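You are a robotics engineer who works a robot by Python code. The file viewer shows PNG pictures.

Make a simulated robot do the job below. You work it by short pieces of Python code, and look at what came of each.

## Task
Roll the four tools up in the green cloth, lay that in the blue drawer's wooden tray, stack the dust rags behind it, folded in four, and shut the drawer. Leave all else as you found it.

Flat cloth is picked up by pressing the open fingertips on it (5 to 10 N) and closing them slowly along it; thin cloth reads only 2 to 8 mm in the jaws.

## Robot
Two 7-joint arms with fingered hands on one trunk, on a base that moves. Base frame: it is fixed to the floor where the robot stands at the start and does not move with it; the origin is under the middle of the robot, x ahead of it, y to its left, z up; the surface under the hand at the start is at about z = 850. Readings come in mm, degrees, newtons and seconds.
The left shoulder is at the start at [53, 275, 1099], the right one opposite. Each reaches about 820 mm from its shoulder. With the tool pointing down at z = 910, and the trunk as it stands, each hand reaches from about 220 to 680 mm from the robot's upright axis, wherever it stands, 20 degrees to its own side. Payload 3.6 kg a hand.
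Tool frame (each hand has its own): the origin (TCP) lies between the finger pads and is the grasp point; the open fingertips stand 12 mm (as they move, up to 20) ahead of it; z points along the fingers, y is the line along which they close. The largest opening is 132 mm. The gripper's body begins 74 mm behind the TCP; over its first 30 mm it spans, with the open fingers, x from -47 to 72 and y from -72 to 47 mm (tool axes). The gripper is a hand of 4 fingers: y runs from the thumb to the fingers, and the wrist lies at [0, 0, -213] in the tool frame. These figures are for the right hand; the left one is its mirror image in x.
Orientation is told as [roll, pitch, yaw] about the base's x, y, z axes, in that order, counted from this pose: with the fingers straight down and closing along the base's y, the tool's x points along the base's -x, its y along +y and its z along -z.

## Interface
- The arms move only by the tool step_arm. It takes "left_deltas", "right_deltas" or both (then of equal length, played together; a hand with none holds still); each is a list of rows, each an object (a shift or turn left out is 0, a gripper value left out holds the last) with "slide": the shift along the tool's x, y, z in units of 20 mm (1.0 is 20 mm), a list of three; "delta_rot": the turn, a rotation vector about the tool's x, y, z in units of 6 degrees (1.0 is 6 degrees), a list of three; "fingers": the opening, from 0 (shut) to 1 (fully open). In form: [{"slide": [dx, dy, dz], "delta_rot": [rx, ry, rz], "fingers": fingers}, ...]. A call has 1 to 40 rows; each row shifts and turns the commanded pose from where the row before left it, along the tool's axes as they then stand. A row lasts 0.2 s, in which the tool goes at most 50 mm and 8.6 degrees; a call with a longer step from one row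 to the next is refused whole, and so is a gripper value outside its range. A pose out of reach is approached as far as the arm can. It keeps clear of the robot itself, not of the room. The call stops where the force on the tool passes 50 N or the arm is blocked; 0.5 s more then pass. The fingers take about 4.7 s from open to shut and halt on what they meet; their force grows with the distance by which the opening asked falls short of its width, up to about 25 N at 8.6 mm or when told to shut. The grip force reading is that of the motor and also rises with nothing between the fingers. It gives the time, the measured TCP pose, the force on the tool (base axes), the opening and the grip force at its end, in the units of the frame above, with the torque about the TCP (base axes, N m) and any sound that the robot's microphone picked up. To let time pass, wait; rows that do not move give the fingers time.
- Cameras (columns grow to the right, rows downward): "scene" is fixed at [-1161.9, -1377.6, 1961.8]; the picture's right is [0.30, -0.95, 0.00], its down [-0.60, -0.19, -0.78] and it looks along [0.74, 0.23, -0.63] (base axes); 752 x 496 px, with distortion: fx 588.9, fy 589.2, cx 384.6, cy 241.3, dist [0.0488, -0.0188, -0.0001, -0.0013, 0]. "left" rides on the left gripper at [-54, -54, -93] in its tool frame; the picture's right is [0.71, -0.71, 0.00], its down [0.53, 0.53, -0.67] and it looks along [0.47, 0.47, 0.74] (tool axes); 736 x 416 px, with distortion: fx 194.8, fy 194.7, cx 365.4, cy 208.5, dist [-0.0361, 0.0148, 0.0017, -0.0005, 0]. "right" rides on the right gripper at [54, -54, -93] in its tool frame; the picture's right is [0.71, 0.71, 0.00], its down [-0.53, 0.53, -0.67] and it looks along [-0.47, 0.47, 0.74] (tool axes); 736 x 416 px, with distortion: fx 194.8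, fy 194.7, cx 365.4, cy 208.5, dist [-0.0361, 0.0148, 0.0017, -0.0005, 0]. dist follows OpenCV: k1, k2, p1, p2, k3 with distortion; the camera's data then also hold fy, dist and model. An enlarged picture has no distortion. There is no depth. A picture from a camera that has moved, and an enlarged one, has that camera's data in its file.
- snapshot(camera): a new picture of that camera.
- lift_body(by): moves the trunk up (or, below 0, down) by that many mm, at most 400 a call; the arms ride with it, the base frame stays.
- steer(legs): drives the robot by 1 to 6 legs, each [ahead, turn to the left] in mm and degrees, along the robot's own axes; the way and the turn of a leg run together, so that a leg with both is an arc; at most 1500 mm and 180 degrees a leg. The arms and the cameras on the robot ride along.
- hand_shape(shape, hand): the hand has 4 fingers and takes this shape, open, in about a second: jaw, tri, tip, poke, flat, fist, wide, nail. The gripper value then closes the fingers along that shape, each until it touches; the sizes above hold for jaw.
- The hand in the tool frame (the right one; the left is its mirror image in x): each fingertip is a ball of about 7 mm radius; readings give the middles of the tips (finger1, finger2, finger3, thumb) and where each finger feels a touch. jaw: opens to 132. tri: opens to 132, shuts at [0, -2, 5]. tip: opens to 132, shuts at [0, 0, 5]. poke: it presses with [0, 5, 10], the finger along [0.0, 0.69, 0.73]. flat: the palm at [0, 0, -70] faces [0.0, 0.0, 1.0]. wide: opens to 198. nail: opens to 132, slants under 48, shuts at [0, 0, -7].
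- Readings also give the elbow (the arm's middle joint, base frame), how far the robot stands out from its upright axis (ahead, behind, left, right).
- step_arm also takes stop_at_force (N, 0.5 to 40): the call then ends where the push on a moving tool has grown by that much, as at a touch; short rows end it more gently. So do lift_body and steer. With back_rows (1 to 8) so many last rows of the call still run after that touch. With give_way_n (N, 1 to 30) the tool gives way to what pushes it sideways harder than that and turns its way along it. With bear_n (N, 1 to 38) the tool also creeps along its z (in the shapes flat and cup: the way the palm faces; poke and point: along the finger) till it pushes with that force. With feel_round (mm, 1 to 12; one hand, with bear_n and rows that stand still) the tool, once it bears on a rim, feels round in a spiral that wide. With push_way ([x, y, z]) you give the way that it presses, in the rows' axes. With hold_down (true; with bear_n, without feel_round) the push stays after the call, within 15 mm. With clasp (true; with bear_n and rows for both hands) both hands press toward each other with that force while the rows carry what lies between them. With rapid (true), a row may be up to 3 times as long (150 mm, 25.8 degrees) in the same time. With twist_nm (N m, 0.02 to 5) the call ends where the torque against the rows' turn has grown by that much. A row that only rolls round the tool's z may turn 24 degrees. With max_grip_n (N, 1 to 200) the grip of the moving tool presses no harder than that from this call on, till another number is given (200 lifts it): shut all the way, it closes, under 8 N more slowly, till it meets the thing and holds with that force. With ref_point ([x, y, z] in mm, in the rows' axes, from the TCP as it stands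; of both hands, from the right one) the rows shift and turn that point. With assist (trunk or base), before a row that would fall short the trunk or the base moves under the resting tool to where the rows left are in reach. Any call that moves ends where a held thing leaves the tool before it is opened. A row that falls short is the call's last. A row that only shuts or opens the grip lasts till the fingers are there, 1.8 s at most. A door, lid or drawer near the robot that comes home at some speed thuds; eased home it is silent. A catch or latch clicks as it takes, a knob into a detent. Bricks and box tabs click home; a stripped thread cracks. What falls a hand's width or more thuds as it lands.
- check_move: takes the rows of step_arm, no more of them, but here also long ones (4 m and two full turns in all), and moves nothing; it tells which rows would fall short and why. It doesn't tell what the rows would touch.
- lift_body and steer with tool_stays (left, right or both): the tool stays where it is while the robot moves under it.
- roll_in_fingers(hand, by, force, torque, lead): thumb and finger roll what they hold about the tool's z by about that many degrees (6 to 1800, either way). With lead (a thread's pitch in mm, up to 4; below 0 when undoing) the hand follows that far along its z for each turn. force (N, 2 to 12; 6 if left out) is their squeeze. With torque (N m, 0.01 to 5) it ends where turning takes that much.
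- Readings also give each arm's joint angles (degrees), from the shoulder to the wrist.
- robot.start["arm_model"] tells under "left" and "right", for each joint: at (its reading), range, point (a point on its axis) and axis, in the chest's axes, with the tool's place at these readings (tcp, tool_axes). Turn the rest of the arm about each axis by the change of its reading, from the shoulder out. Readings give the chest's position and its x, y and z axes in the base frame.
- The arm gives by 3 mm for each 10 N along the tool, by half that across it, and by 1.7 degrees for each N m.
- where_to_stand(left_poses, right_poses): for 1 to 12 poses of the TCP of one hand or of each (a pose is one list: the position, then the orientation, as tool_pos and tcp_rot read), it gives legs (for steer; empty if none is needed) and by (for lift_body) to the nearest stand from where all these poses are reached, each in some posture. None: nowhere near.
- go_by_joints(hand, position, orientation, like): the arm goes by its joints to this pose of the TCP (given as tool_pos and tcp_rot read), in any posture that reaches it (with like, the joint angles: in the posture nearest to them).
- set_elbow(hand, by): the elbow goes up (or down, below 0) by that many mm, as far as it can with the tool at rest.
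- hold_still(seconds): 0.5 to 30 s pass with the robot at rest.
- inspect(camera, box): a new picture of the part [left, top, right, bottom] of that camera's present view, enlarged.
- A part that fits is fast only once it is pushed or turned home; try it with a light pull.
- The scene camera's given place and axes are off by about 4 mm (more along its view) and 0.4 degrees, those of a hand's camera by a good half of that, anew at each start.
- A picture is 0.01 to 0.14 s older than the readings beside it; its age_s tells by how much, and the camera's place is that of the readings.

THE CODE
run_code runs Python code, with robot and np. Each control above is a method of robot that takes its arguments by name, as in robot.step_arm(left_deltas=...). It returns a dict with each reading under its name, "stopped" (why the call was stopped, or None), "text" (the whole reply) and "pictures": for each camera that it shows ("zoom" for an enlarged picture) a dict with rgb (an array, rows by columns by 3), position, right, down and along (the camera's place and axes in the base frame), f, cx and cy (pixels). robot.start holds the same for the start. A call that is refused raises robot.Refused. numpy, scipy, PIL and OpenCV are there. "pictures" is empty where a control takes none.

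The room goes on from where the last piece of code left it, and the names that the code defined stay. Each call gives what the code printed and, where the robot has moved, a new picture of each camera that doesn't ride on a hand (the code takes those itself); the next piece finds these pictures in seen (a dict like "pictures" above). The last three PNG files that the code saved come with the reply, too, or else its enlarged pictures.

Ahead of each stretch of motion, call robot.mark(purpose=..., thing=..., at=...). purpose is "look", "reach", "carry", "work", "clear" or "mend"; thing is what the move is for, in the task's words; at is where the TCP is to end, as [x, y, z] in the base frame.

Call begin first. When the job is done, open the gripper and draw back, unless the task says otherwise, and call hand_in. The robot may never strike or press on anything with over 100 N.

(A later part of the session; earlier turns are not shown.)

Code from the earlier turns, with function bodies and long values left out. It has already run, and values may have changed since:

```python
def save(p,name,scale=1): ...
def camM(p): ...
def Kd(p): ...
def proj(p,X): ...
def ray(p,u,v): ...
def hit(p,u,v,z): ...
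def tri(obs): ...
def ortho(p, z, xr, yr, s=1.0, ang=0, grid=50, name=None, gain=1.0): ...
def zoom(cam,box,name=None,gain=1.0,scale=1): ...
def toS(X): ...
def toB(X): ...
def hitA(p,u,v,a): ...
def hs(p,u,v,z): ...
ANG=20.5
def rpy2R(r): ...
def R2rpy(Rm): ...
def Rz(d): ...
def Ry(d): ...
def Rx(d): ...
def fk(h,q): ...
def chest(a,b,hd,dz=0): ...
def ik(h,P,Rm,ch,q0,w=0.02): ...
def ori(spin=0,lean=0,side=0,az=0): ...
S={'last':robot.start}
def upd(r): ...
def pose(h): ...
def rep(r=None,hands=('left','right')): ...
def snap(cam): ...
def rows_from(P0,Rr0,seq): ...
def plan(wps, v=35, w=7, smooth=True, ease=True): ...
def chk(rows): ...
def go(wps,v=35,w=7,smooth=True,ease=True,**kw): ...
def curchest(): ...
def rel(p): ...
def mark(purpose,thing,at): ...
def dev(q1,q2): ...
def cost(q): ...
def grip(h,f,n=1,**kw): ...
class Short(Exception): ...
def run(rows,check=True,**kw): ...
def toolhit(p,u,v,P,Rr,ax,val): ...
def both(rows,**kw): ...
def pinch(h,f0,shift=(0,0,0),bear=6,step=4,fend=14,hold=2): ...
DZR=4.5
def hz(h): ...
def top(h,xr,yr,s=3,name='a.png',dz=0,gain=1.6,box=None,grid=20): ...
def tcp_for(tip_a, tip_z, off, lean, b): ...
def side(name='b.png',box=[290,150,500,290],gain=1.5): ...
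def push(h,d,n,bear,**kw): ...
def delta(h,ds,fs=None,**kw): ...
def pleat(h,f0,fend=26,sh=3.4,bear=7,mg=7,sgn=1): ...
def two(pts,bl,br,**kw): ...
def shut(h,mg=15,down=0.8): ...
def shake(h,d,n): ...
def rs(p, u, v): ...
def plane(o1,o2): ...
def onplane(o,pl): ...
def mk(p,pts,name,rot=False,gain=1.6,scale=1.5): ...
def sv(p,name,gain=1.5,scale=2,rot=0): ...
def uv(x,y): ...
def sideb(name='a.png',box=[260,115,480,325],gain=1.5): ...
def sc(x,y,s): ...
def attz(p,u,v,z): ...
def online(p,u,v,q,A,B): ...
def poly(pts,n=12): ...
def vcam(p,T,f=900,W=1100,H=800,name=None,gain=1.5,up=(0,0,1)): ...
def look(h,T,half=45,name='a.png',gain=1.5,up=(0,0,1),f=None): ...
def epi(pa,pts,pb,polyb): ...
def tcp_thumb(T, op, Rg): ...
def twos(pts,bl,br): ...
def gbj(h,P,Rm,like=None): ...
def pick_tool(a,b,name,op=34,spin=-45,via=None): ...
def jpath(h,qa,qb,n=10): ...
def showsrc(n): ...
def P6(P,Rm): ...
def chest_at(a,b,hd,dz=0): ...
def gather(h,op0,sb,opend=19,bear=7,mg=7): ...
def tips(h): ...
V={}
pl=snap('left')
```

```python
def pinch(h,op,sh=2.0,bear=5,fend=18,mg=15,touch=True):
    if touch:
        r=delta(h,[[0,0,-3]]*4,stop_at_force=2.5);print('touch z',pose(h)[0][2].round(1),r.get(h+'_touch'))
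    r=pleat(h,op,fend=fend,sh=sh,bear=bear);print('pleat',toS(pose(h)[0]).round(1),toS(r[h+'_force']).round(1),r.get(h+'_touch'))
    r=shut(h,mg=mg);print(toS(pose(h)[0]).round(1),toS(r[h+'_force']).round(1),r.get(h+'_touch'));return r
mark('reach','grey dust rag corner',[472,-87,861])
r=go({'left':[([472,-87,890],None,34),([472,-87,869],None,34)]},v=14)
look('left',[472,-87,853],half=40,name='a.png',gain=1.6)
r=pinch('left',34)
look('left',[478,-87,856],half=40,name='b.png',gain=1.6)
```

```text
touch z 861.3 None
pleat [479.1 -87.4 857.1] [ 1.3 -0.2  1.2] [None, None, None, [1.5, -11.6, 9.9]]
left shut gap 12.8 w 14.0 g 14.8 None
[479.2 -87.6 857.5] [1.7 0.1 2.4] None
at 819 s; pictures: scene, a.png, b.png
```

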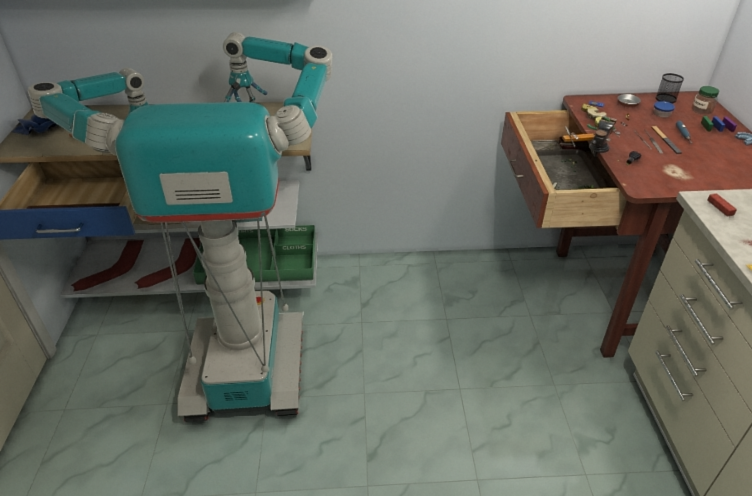

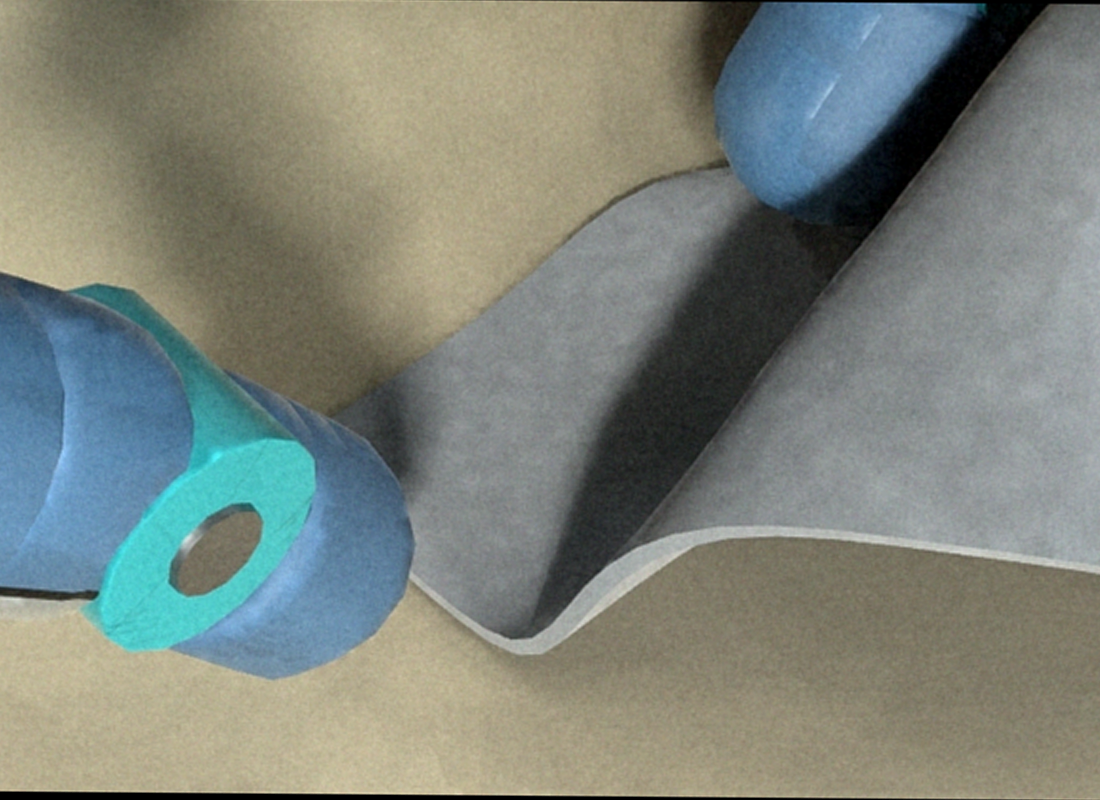

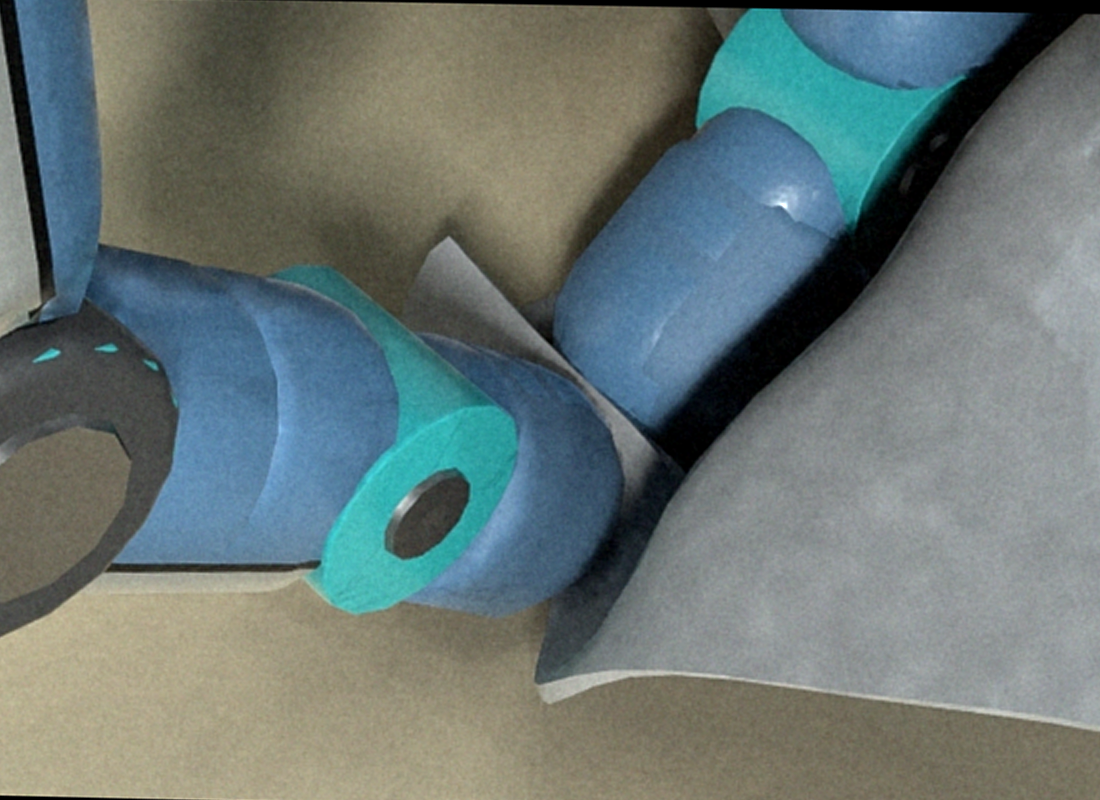

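```python
mark('carry','grey dust rag',[520,-320,1190])
r=go({'left':[([479,-88,900],None,None),([490,-130,1020],ori(268,15,-8),None),([505,-230,1140],ori(270,35,-20),None),([515,-310,1190],ori(270,42,-25),None)],
      'right':[(None,None,None),([432,-500,1000],ori(-40,10,10),44),([428,-530,995],ori(-25,15,25),44),([425,-550,990],ori(-20,20,35),44)]},v=[20,35,35,30],w=8)
rep();tips('left')
V['h1']=look('right',[515,-310,1020],half=130,name='a.png',gain=1.5)
z=zoom('scene',[90,10,280,135],name='b.png',gain=1.3)
pl=snap('left');sv(pl,'c.png',gain=1.5,scale=2)
```

```text
t 822.5 stopped None
left [ 515.4 -310.6 1189.1] rpyS [ 41.9 -25.  -90. ] F [ 2.  -0.   0.1] w 12.6 g 14.4 q [107  56 -55 107  82 -81  88] elb [ 309.   16. 1223.]
right [ 424.6 -550.8  990.2] rpyS [ 39.5  -3.8 -27.7] F [-1.   0.8  2.3] w 42.5 g 0.1 q [ 72  76 -49 134  88 -60  17] elb [ 260. -937. 1115.]
base [  14.4 -408.3] 1.2 chest z 1075.6
left tips [[-75.5, -0.8, 3.9], [-0.1, 5.7, 0.7], [76.4, -0.2, 4.0], [-0.6, -7.2, 2.2]] w 12.6 g 14.4 None
at 824 s; pictures: scene, a.png, b.png, c.png
```

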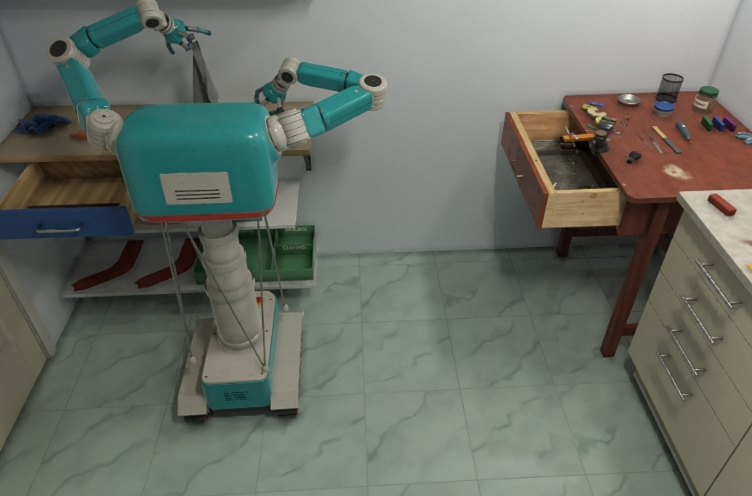

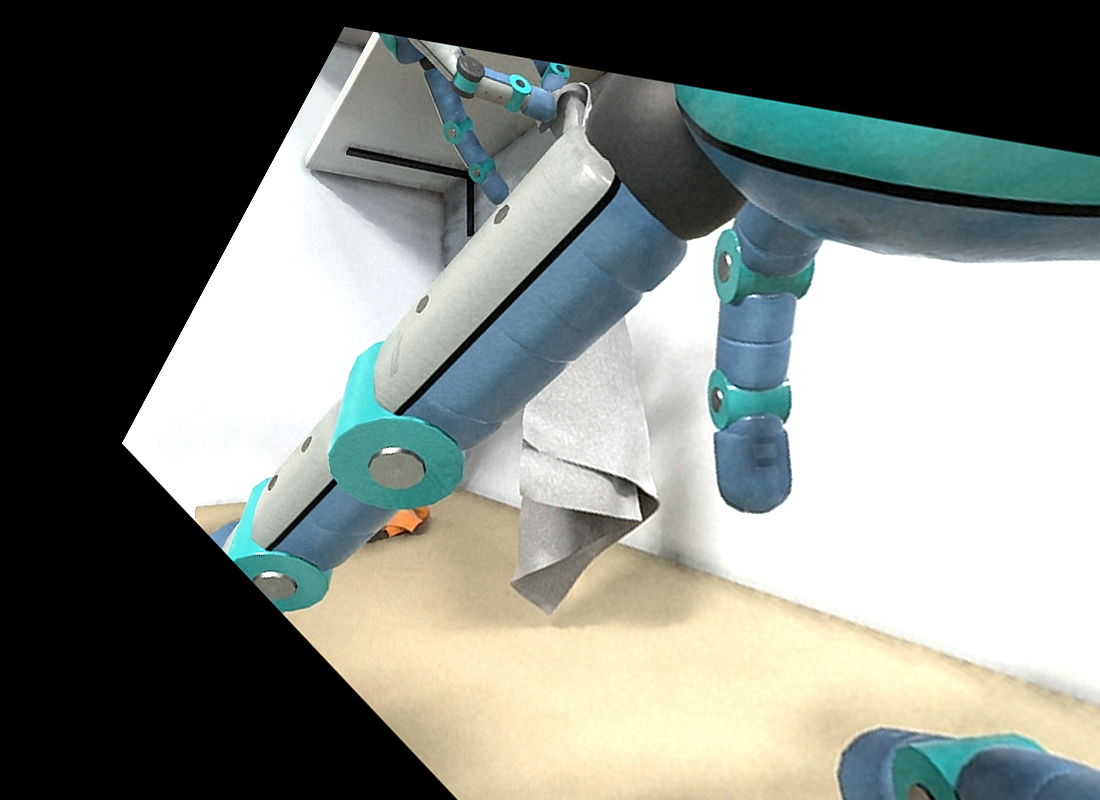

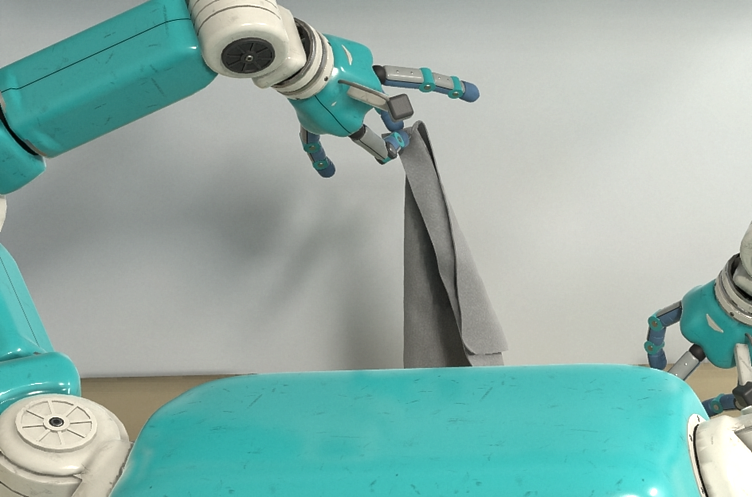

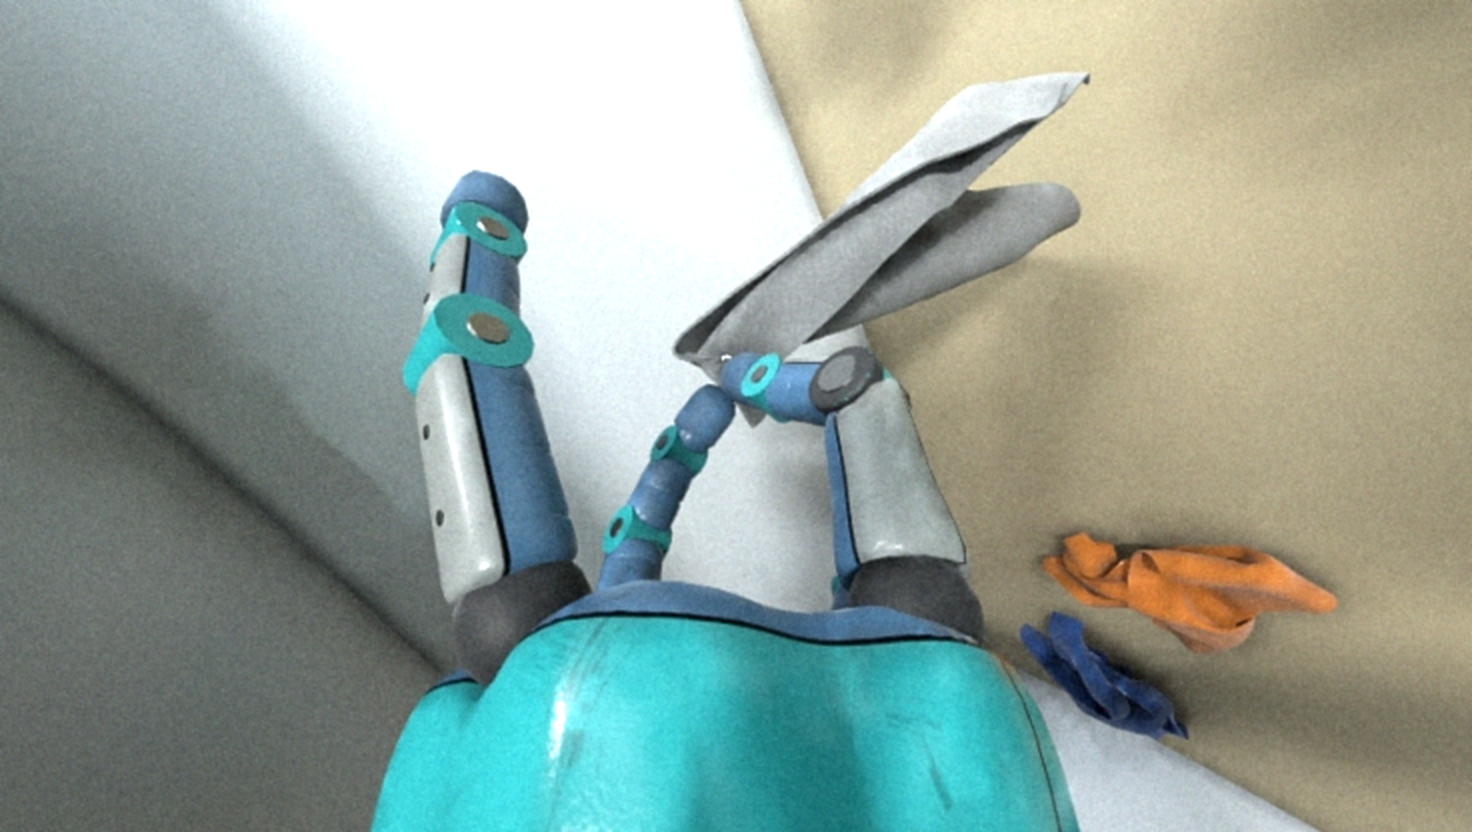

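```python
V['r']=look('right',[510,-335,940],half=48,name='a.png',gain=1.5)
V['l']=look('left',[500,-350,960],half=55,name='b.png',gain=1.5,up=(1,0,0.2))
V['s']=zoom('scene',[170,55,245,105],name='c.png',gain=1.6)
```

```text
at 824 s; pictures: a.png, b.png, c.png
```

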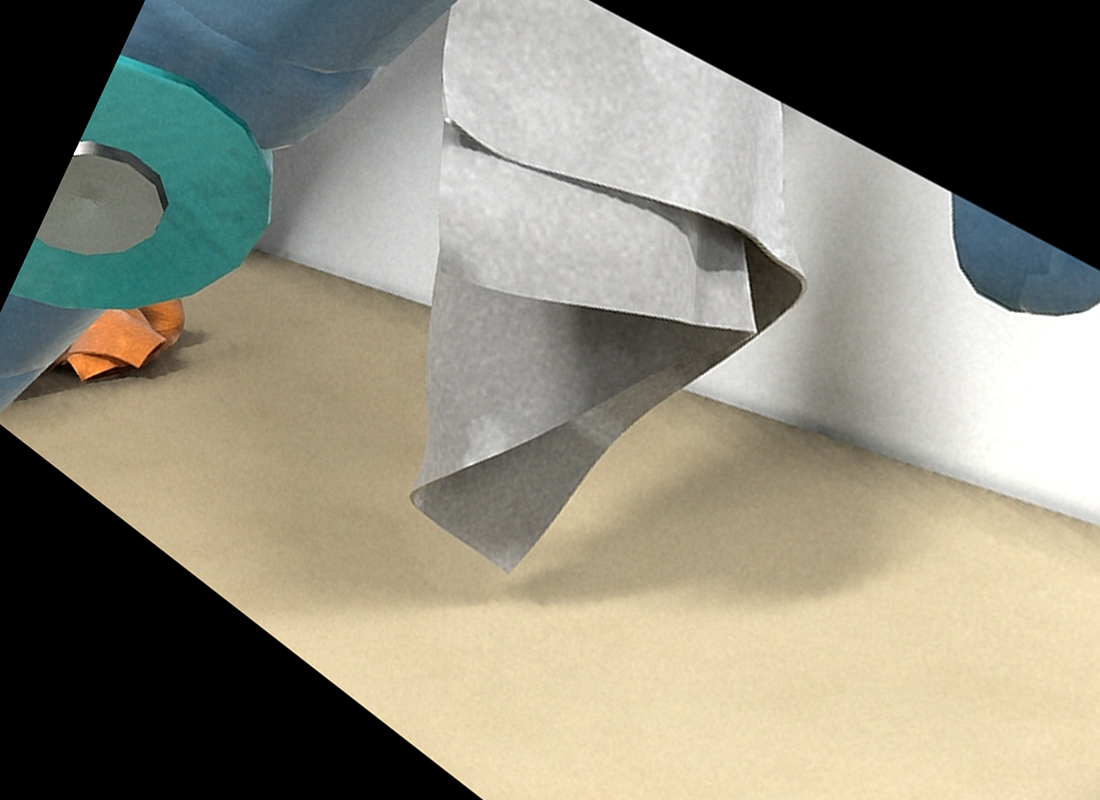

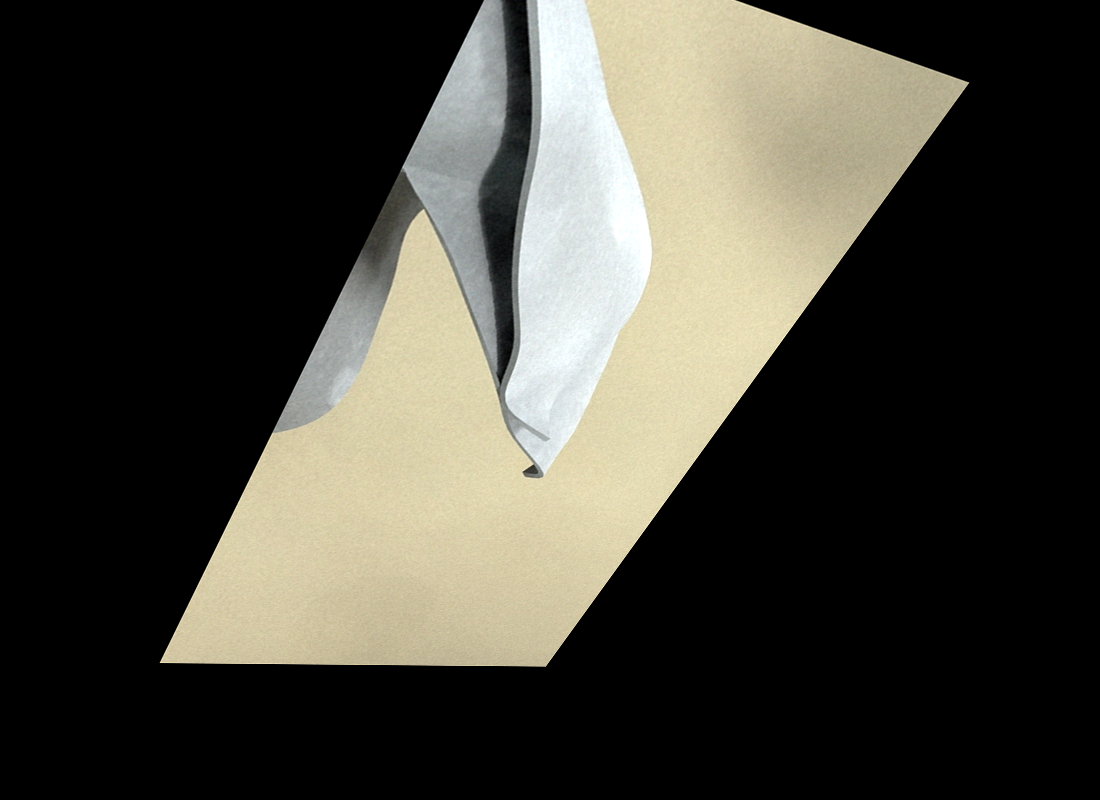

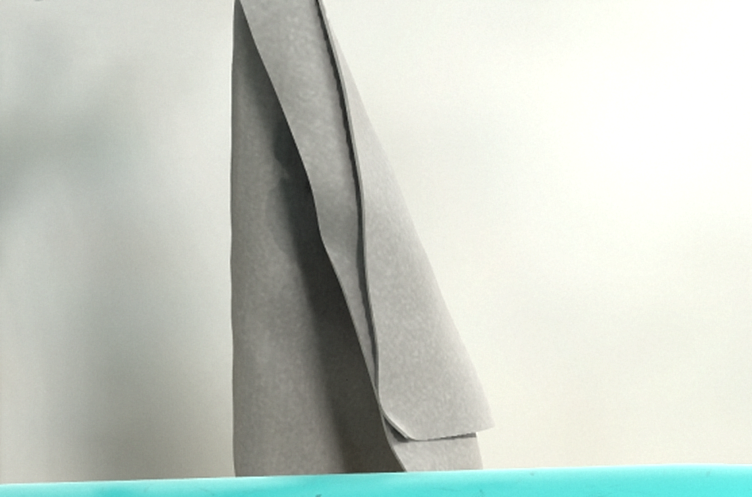

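```python
X,e=tri([(V['r'],447,121),(V['l'],548,439),(V['s'],410,440)]);print('B',toS(X).round(1),e);B=toS(X)
A=toS(pose('left')[0]);print('A',A,np.linalg.norm(B-A))
for uv in [(510,572),(755,332),(800,285),(413,497),(437,278)]:
    c,d=ray(V['r'],*uv);c=toS(c);d=toS(d);print(uv,[(c+d*t).round().tolist() for t in (270,300,330,360)])
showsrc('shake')
```

```text
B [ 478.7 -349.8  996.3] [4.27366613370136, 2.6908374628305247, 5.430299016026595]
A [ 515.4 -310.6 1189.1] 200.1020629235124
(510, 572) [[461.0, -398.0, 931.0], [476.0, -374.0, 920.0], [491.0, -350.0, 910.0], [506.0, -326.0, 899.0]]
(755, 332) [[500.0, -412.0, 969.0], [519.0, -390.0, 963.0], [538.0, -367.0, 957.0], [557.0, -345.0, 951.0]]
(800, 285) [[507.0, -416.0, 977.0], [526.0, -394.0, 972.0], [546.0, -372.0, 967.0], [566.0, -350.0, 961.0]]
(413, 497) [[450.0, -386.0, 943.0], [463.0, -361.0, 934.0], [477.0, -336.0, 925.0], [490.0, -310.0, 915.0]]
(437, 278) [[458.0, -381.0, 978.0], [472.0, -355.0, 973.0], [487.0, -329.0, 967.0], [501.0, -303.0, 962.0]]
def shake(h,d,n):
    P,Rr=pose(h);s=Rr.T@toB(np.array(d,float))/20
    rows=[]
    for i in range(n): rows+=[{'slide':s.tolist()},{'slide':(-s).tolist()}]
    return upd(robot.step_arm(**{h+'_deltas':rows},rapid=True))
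at 824 s; pictures: none, as the robot has not moved
```

```python
mark('carry','grey dust rag',[450,-255,897])
r=go({'left':[([510,-420,1180],ori(270,34,-36),None),([505,-505,1150],ori(270,25,-45),None),([492,-470,1085],ori(270,20,-40),None),([474,-385,990],ori(270,12,-30),None),([458,-300,925],ori(270,6,-20),None),([450,-255,897],ori(270,4,-14),None)],
      'right':[([430,-640,985],ori(-35,16,28),40),([435,-690,985],ori(-50,12,18),40),(None,None,None),([440,-660,985],ori(-62,8,12),40),([448,-580,975],ori(-75,4,8),40),([452,-520,960],ori(-85,0,4),40)]},v=[28,28,30,30,28,22],w=8)
rep();tips('left')
top('right',(360,660),(-620,-220),s=2.8,name='a.png',dz=8,gain=1.5)
V['r']=look('right',[475,-470,862],half=70,name='b.png',gain=1.5,up=(1,0,0.3))
top('left',(360,660),(-620,-220),s=2.8,name='c.png',dz=8,gain=1.5)
```

```text
t 829.2 stopped None
left [ 449.4 -254.   896.5] rpyS [  4.2 -14.  -90. ] F [ 2.1 -0.1  0.3] w 12.6 g 15.1 q [ 78  58 -65 114  92 -77  71] elb [ 311.   60. 1094.]
right [ 452.6 -519.7  960. ] rpyS [  0.2   4.1 -85.3] F [-0.5  0.5  1.1] w 40.3 g 0.0 q [ 91  48 -65 104 100 -93  73] elb [ 360. -807. 1137.]
base [  14.4 -408.3] 1.2 chest z 1077.7
left tips [[-75.5, -0.8, 3.9], [0.0, 6.0, 1.2], [76.4, -0.2, 4.0], [-0.4, -7.9, 2.8]] w 12.6 g 15.1 None
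at 832 s; pictures: scene, a.png, b.png, c.png
```

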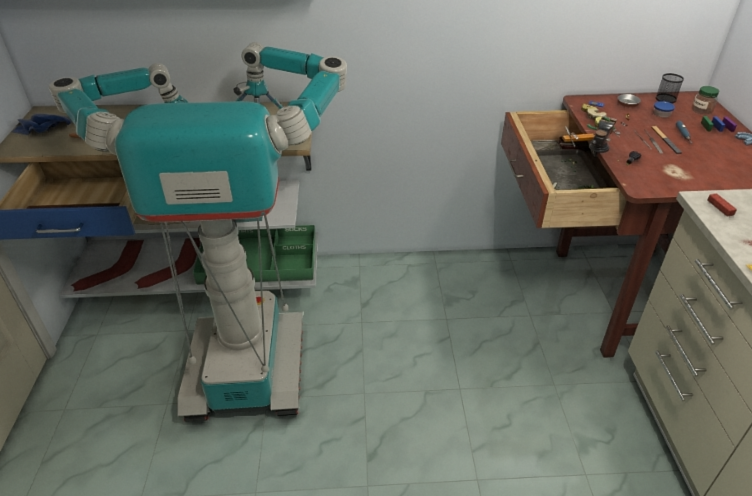

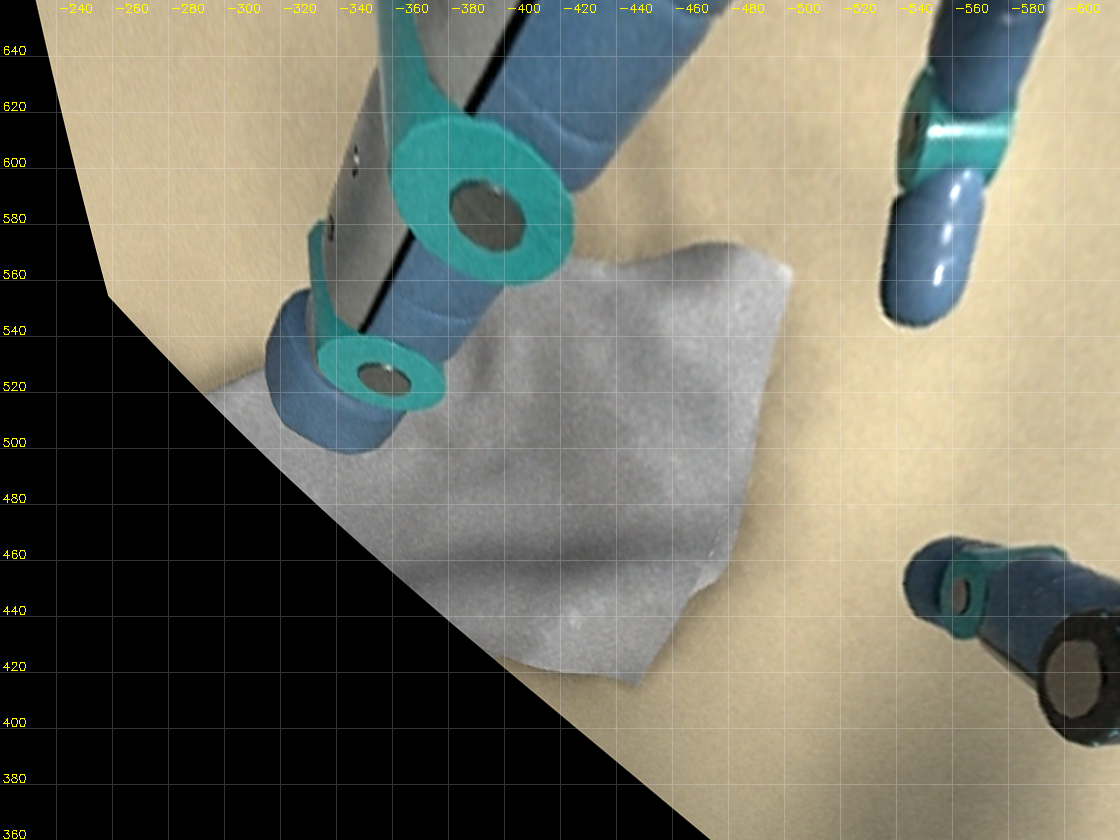

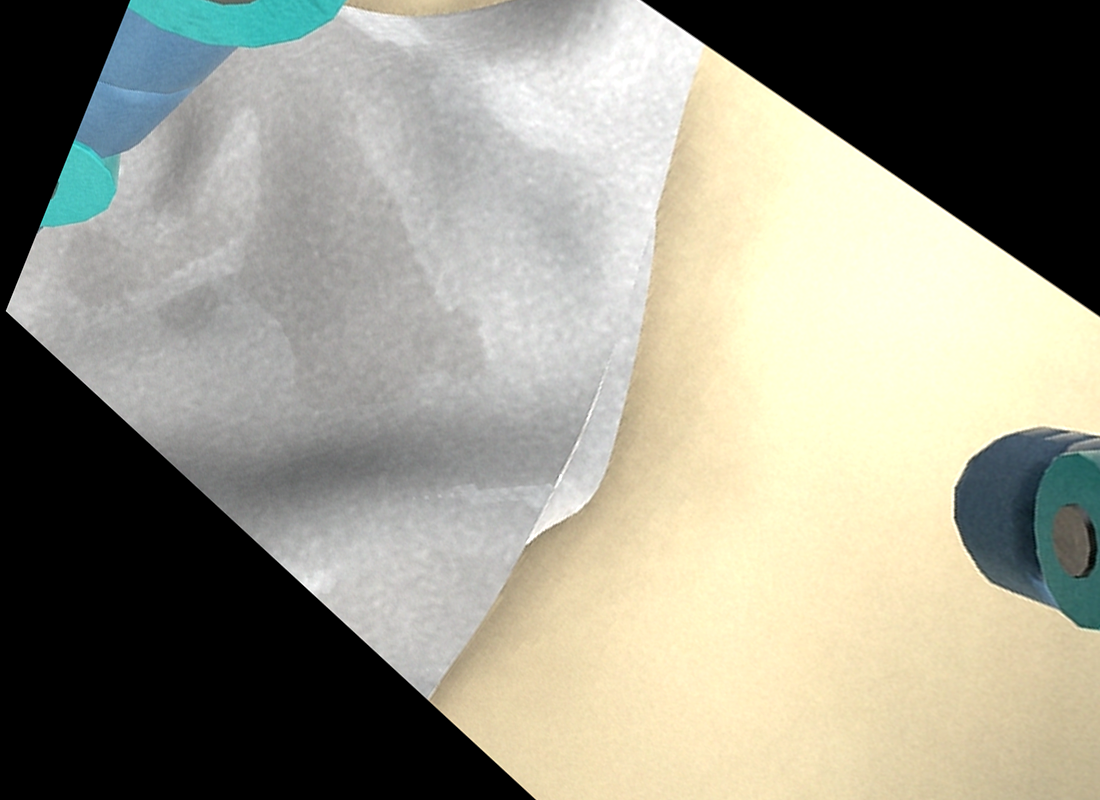

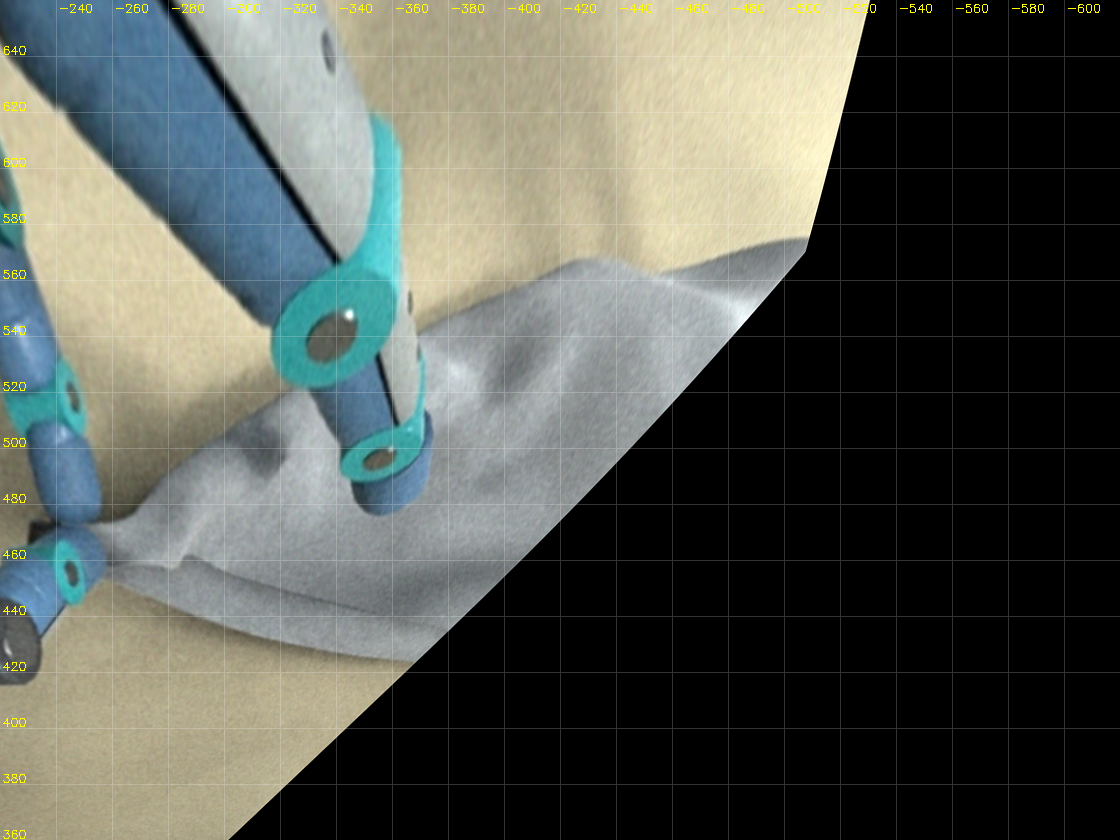

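```python
mark('reach','grey dust rag, second corner',[436,-445,866])
r=go({'right':[([442,-470,930],ori(-98,0,1),36),([436,-445,897],ori(-106,0,0),34)]},v=22)
rep(hands=('right',))
top('right',(370,520),(-520,-360),s=6,name='a.png',dz=5,gain=1.5)
V['r2']=look('right',[430,-440,858],half=45,name='b.png',gain=1.5)
P,Rr=pose('right');print([toS(P+Rr@np.array(t)).round(1) for t in S['last']['right_fingertips']])
```

```text
t 834.5 stopped None
right [ 435.3 -444.7  896.3] rpyS [   0.1   -0.2 -105.7] F [-0.4  0.1  1.2] w 35.3 g 0.0 q [ 92  33 -73  99  93 -90 102] elb [ 384. -729. 1111.]
base [  14.4 -408.3] 1.2 chest z 1077.7
[array([ 460.1, -357.1,  900.9]), array([ 457.8, -450.9,  891.5]), array([ 411.6, -531.7,  900.7]), array([ 412.1, -437.7,  890.6])]
at 837 s; pictures: scene, a.png, b.png
```

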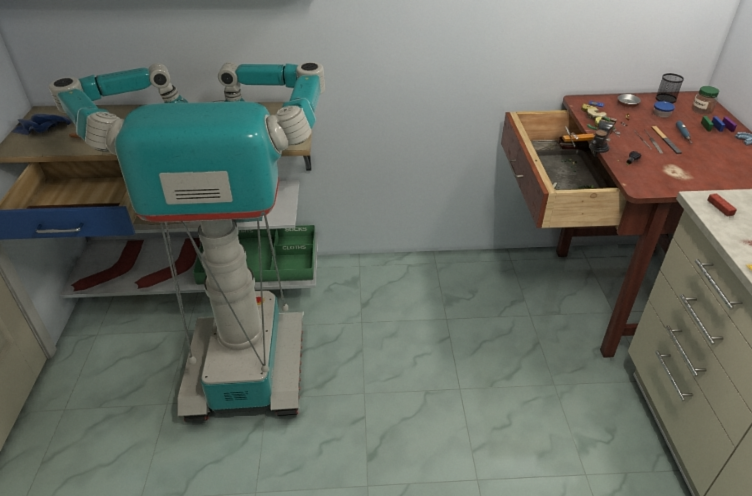

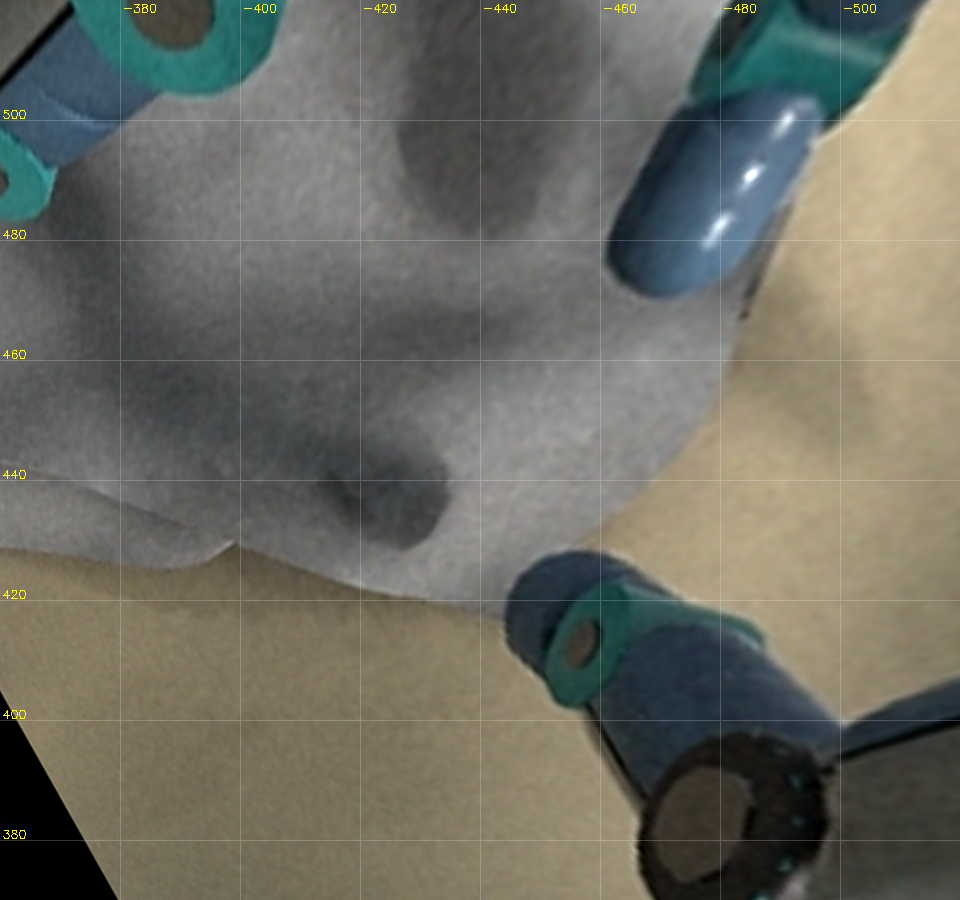

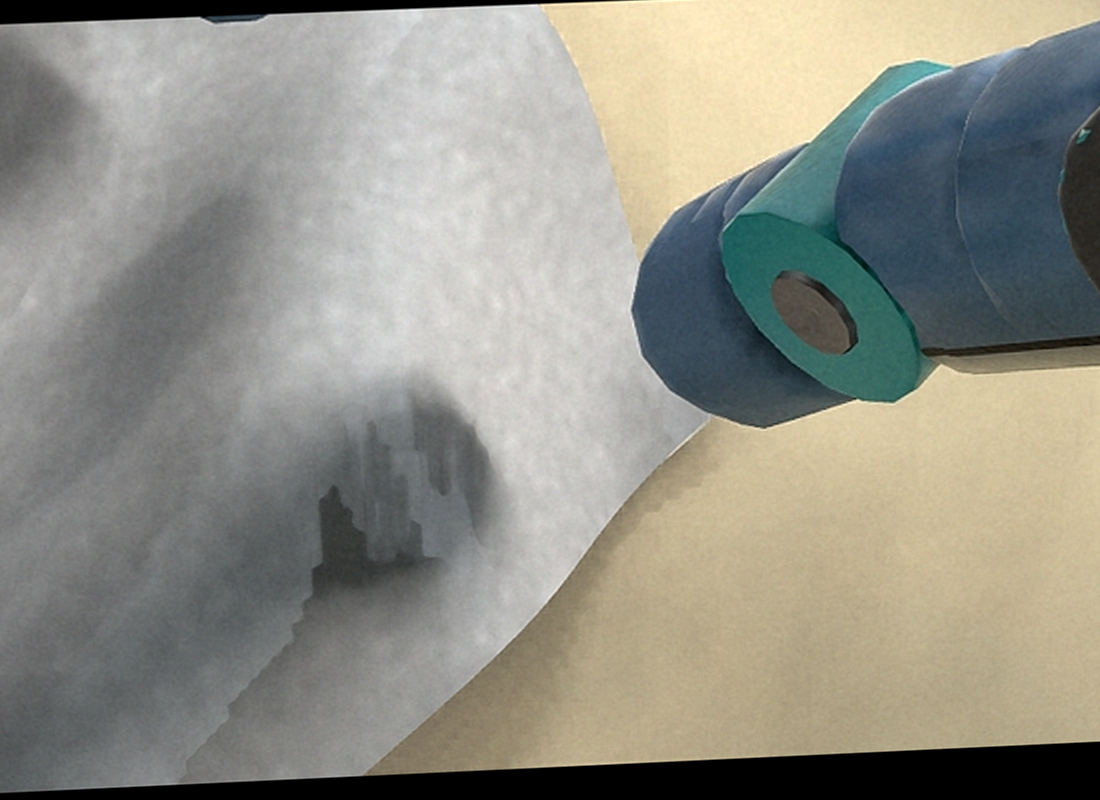

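```python
r=go({'right':[([434,-443,874],ori(-106,0,3),34)]},v=12)
r=pinch('right',34,bear=4)
P=toS(pose('right')[0])
look('right',P+[0,0,-3],half=45,name='b.png',gain=1.5)
```

```text
touch z 867.9 None
pleat [ 441.7 -444.5  864.6] [-1.3  0.4  2.8] None
right shut gap 14.3 w 13.0 g 14.9 None
[ 441.9 -444.6  864.9] [-2.2 -0.1  5.1] [None, None, [-78.1, 0.0, 8.8], None]
at 848 s; pictures: scene, b.png
```

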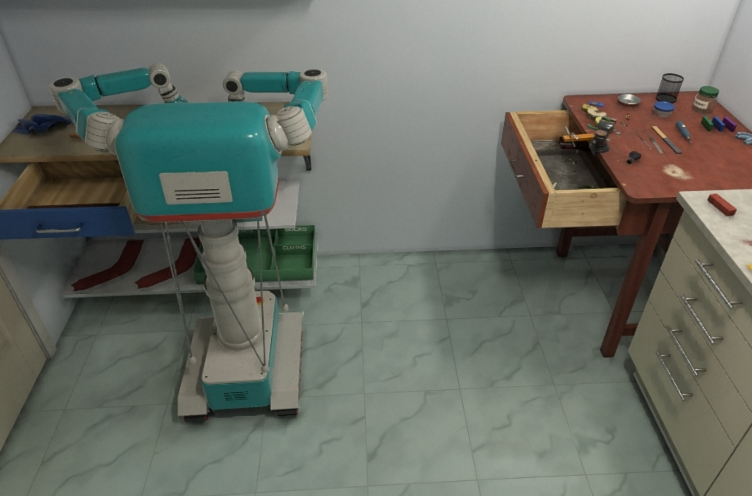

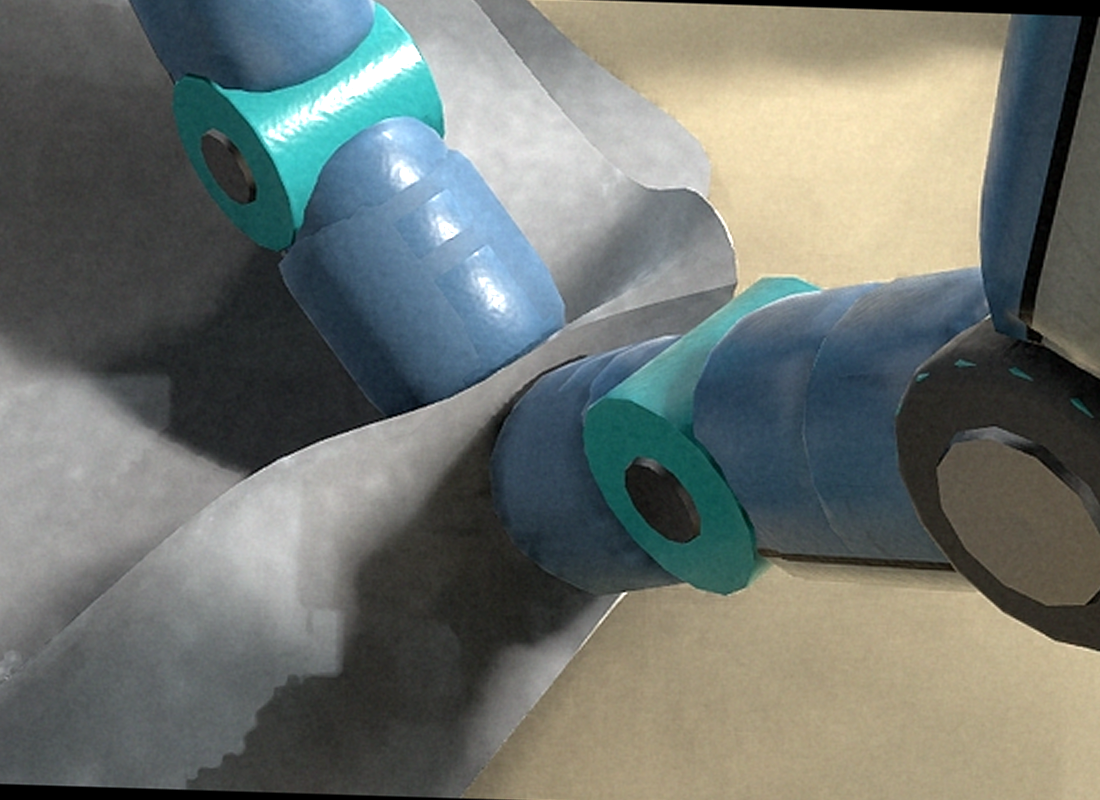

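```python
def gaps():
    o=[]
    for h in ('left','right'):
        t=np.array(S['last'][h+'_fingertips']);o.append(round(float(t[1,1]-t[3,1]),1))
    print('gaps',o)
def pair(pts,bl,br,sl=270,sr=-90):
    # pts: (a,z,lean,side)
    return {'left':[([a,bl,z],ori(sl,l,-s),None) for a,z,l,s in pts],'right':[([a,br,z+DZR],ori(sr,l,s),None) for a,z,l,s in pts]}
mark('work','grey dust rag',[470,-370,1085])
r=go({'left':[([450,-257,915],ori(270,4,-10),None),([460,-266,990],ori(270,8,-8),None),([470,-272,1085],ori(270,14,-8),None)],
      'right':[([445,-449,905],ori(-100,3,6),None),([458,-460,994],ori(-93,8,8),None),([470,-467,1089],ori(-90,14,8),None)]},v=[16,30,30],w=8)
rep();gaps()
z=zoom('scene',[130,30,300,135],name='a.png',gain=1.4)
look('left',[470,-330,990],half=130,name='b.png',gain=1.5)
look('right',[470,-410,990],half=130,name='c.png',gain=1.5)
```

```text
t 851.2 stopped None
left [ 471.  -272.6 1085.6] rpyS [ 13.9  -8.1 -90. ] F [ 2.2 -0.5  0.4] w 12.6 g 14.9 q [101  54 -58 103 100 -96  74] elb [ 323.   13. 1197.]
right [ 470.1 -468.9 1088. ] rpyS [ 14.2   8.3 -90.1] F [-0.7  0.8  1.5] w 13.0 g 14.8 q [105  44 -59  99  98 -96  82] elb [ 358. -768. 1205.]
base [  14.4 -408.3] 1.2 chest z 1077.6
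gaps [13.9, 14.3]
at 854 s; pictures: scene, a.png, b.png, c.png
```

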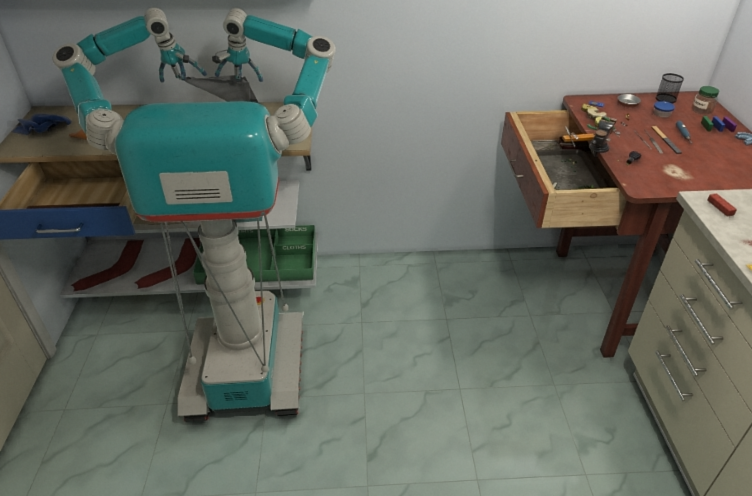

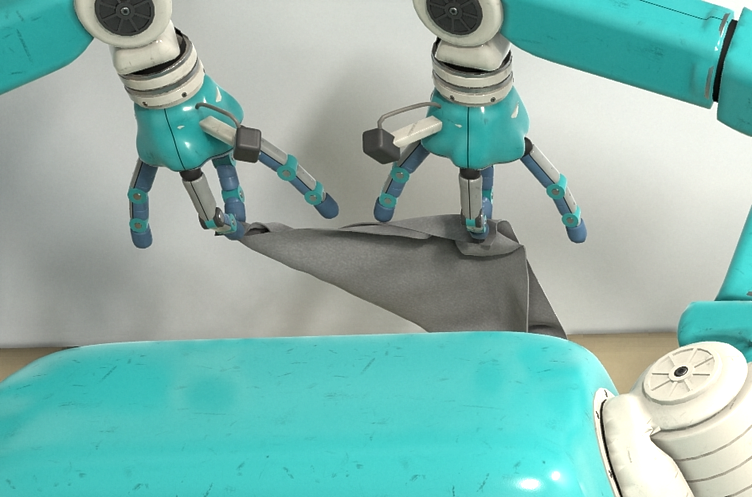

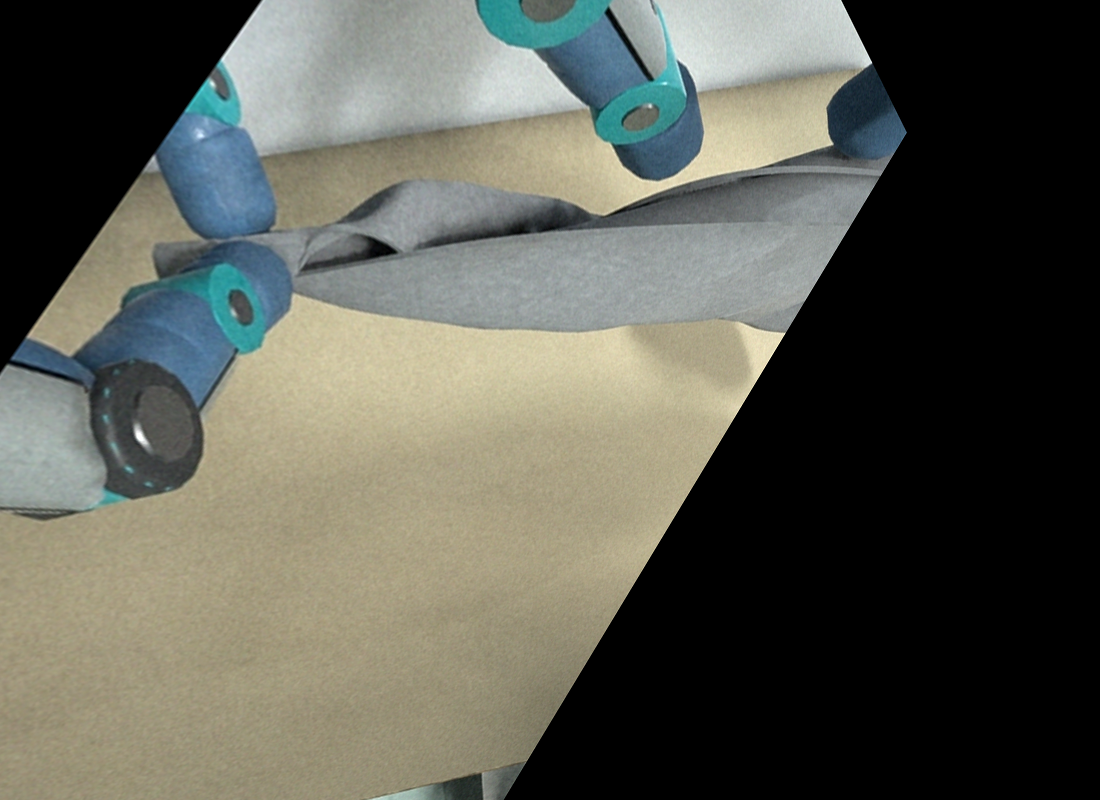

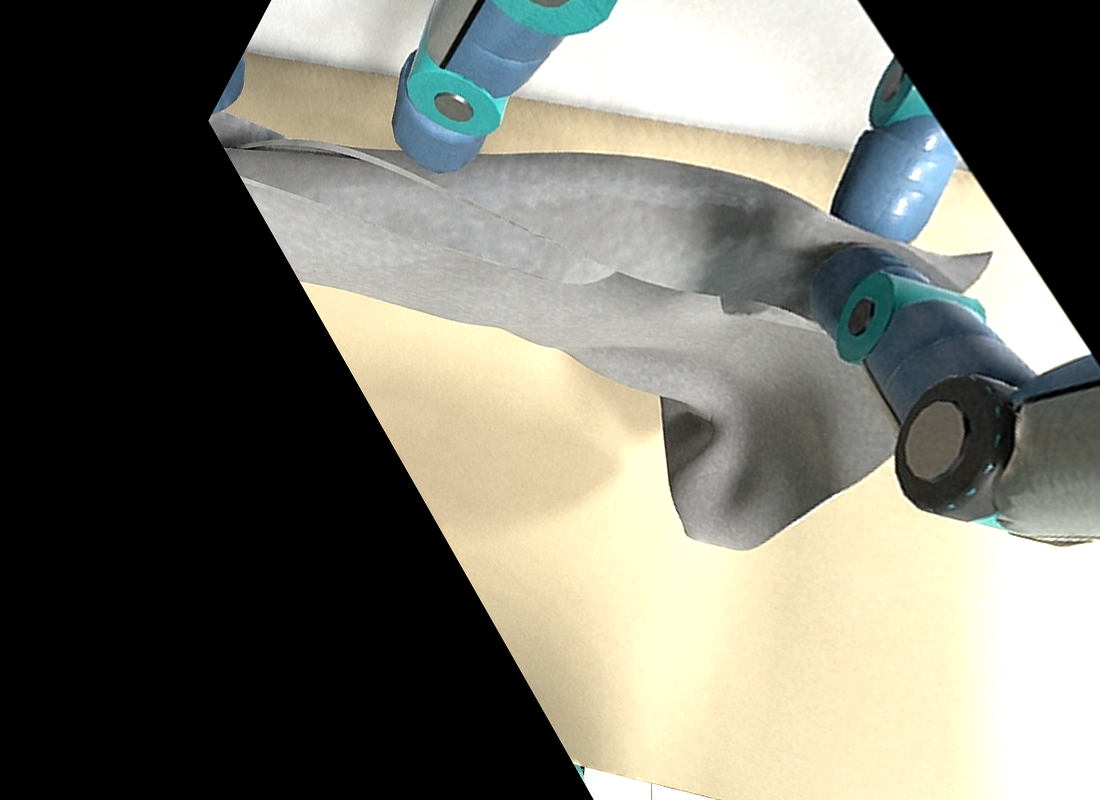

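```python
z=zoom('scene',[195,62,275,108],name='a.png',gain=1.7)
look('right',[468,-450,1075],half=45,name='b.png',gain=1.5)
pr=snap('right');sv(pr,'c.png',gain=1.4,scale=2)
```

```text
at 860 s; pictures: a.png, b.png, c.png
```

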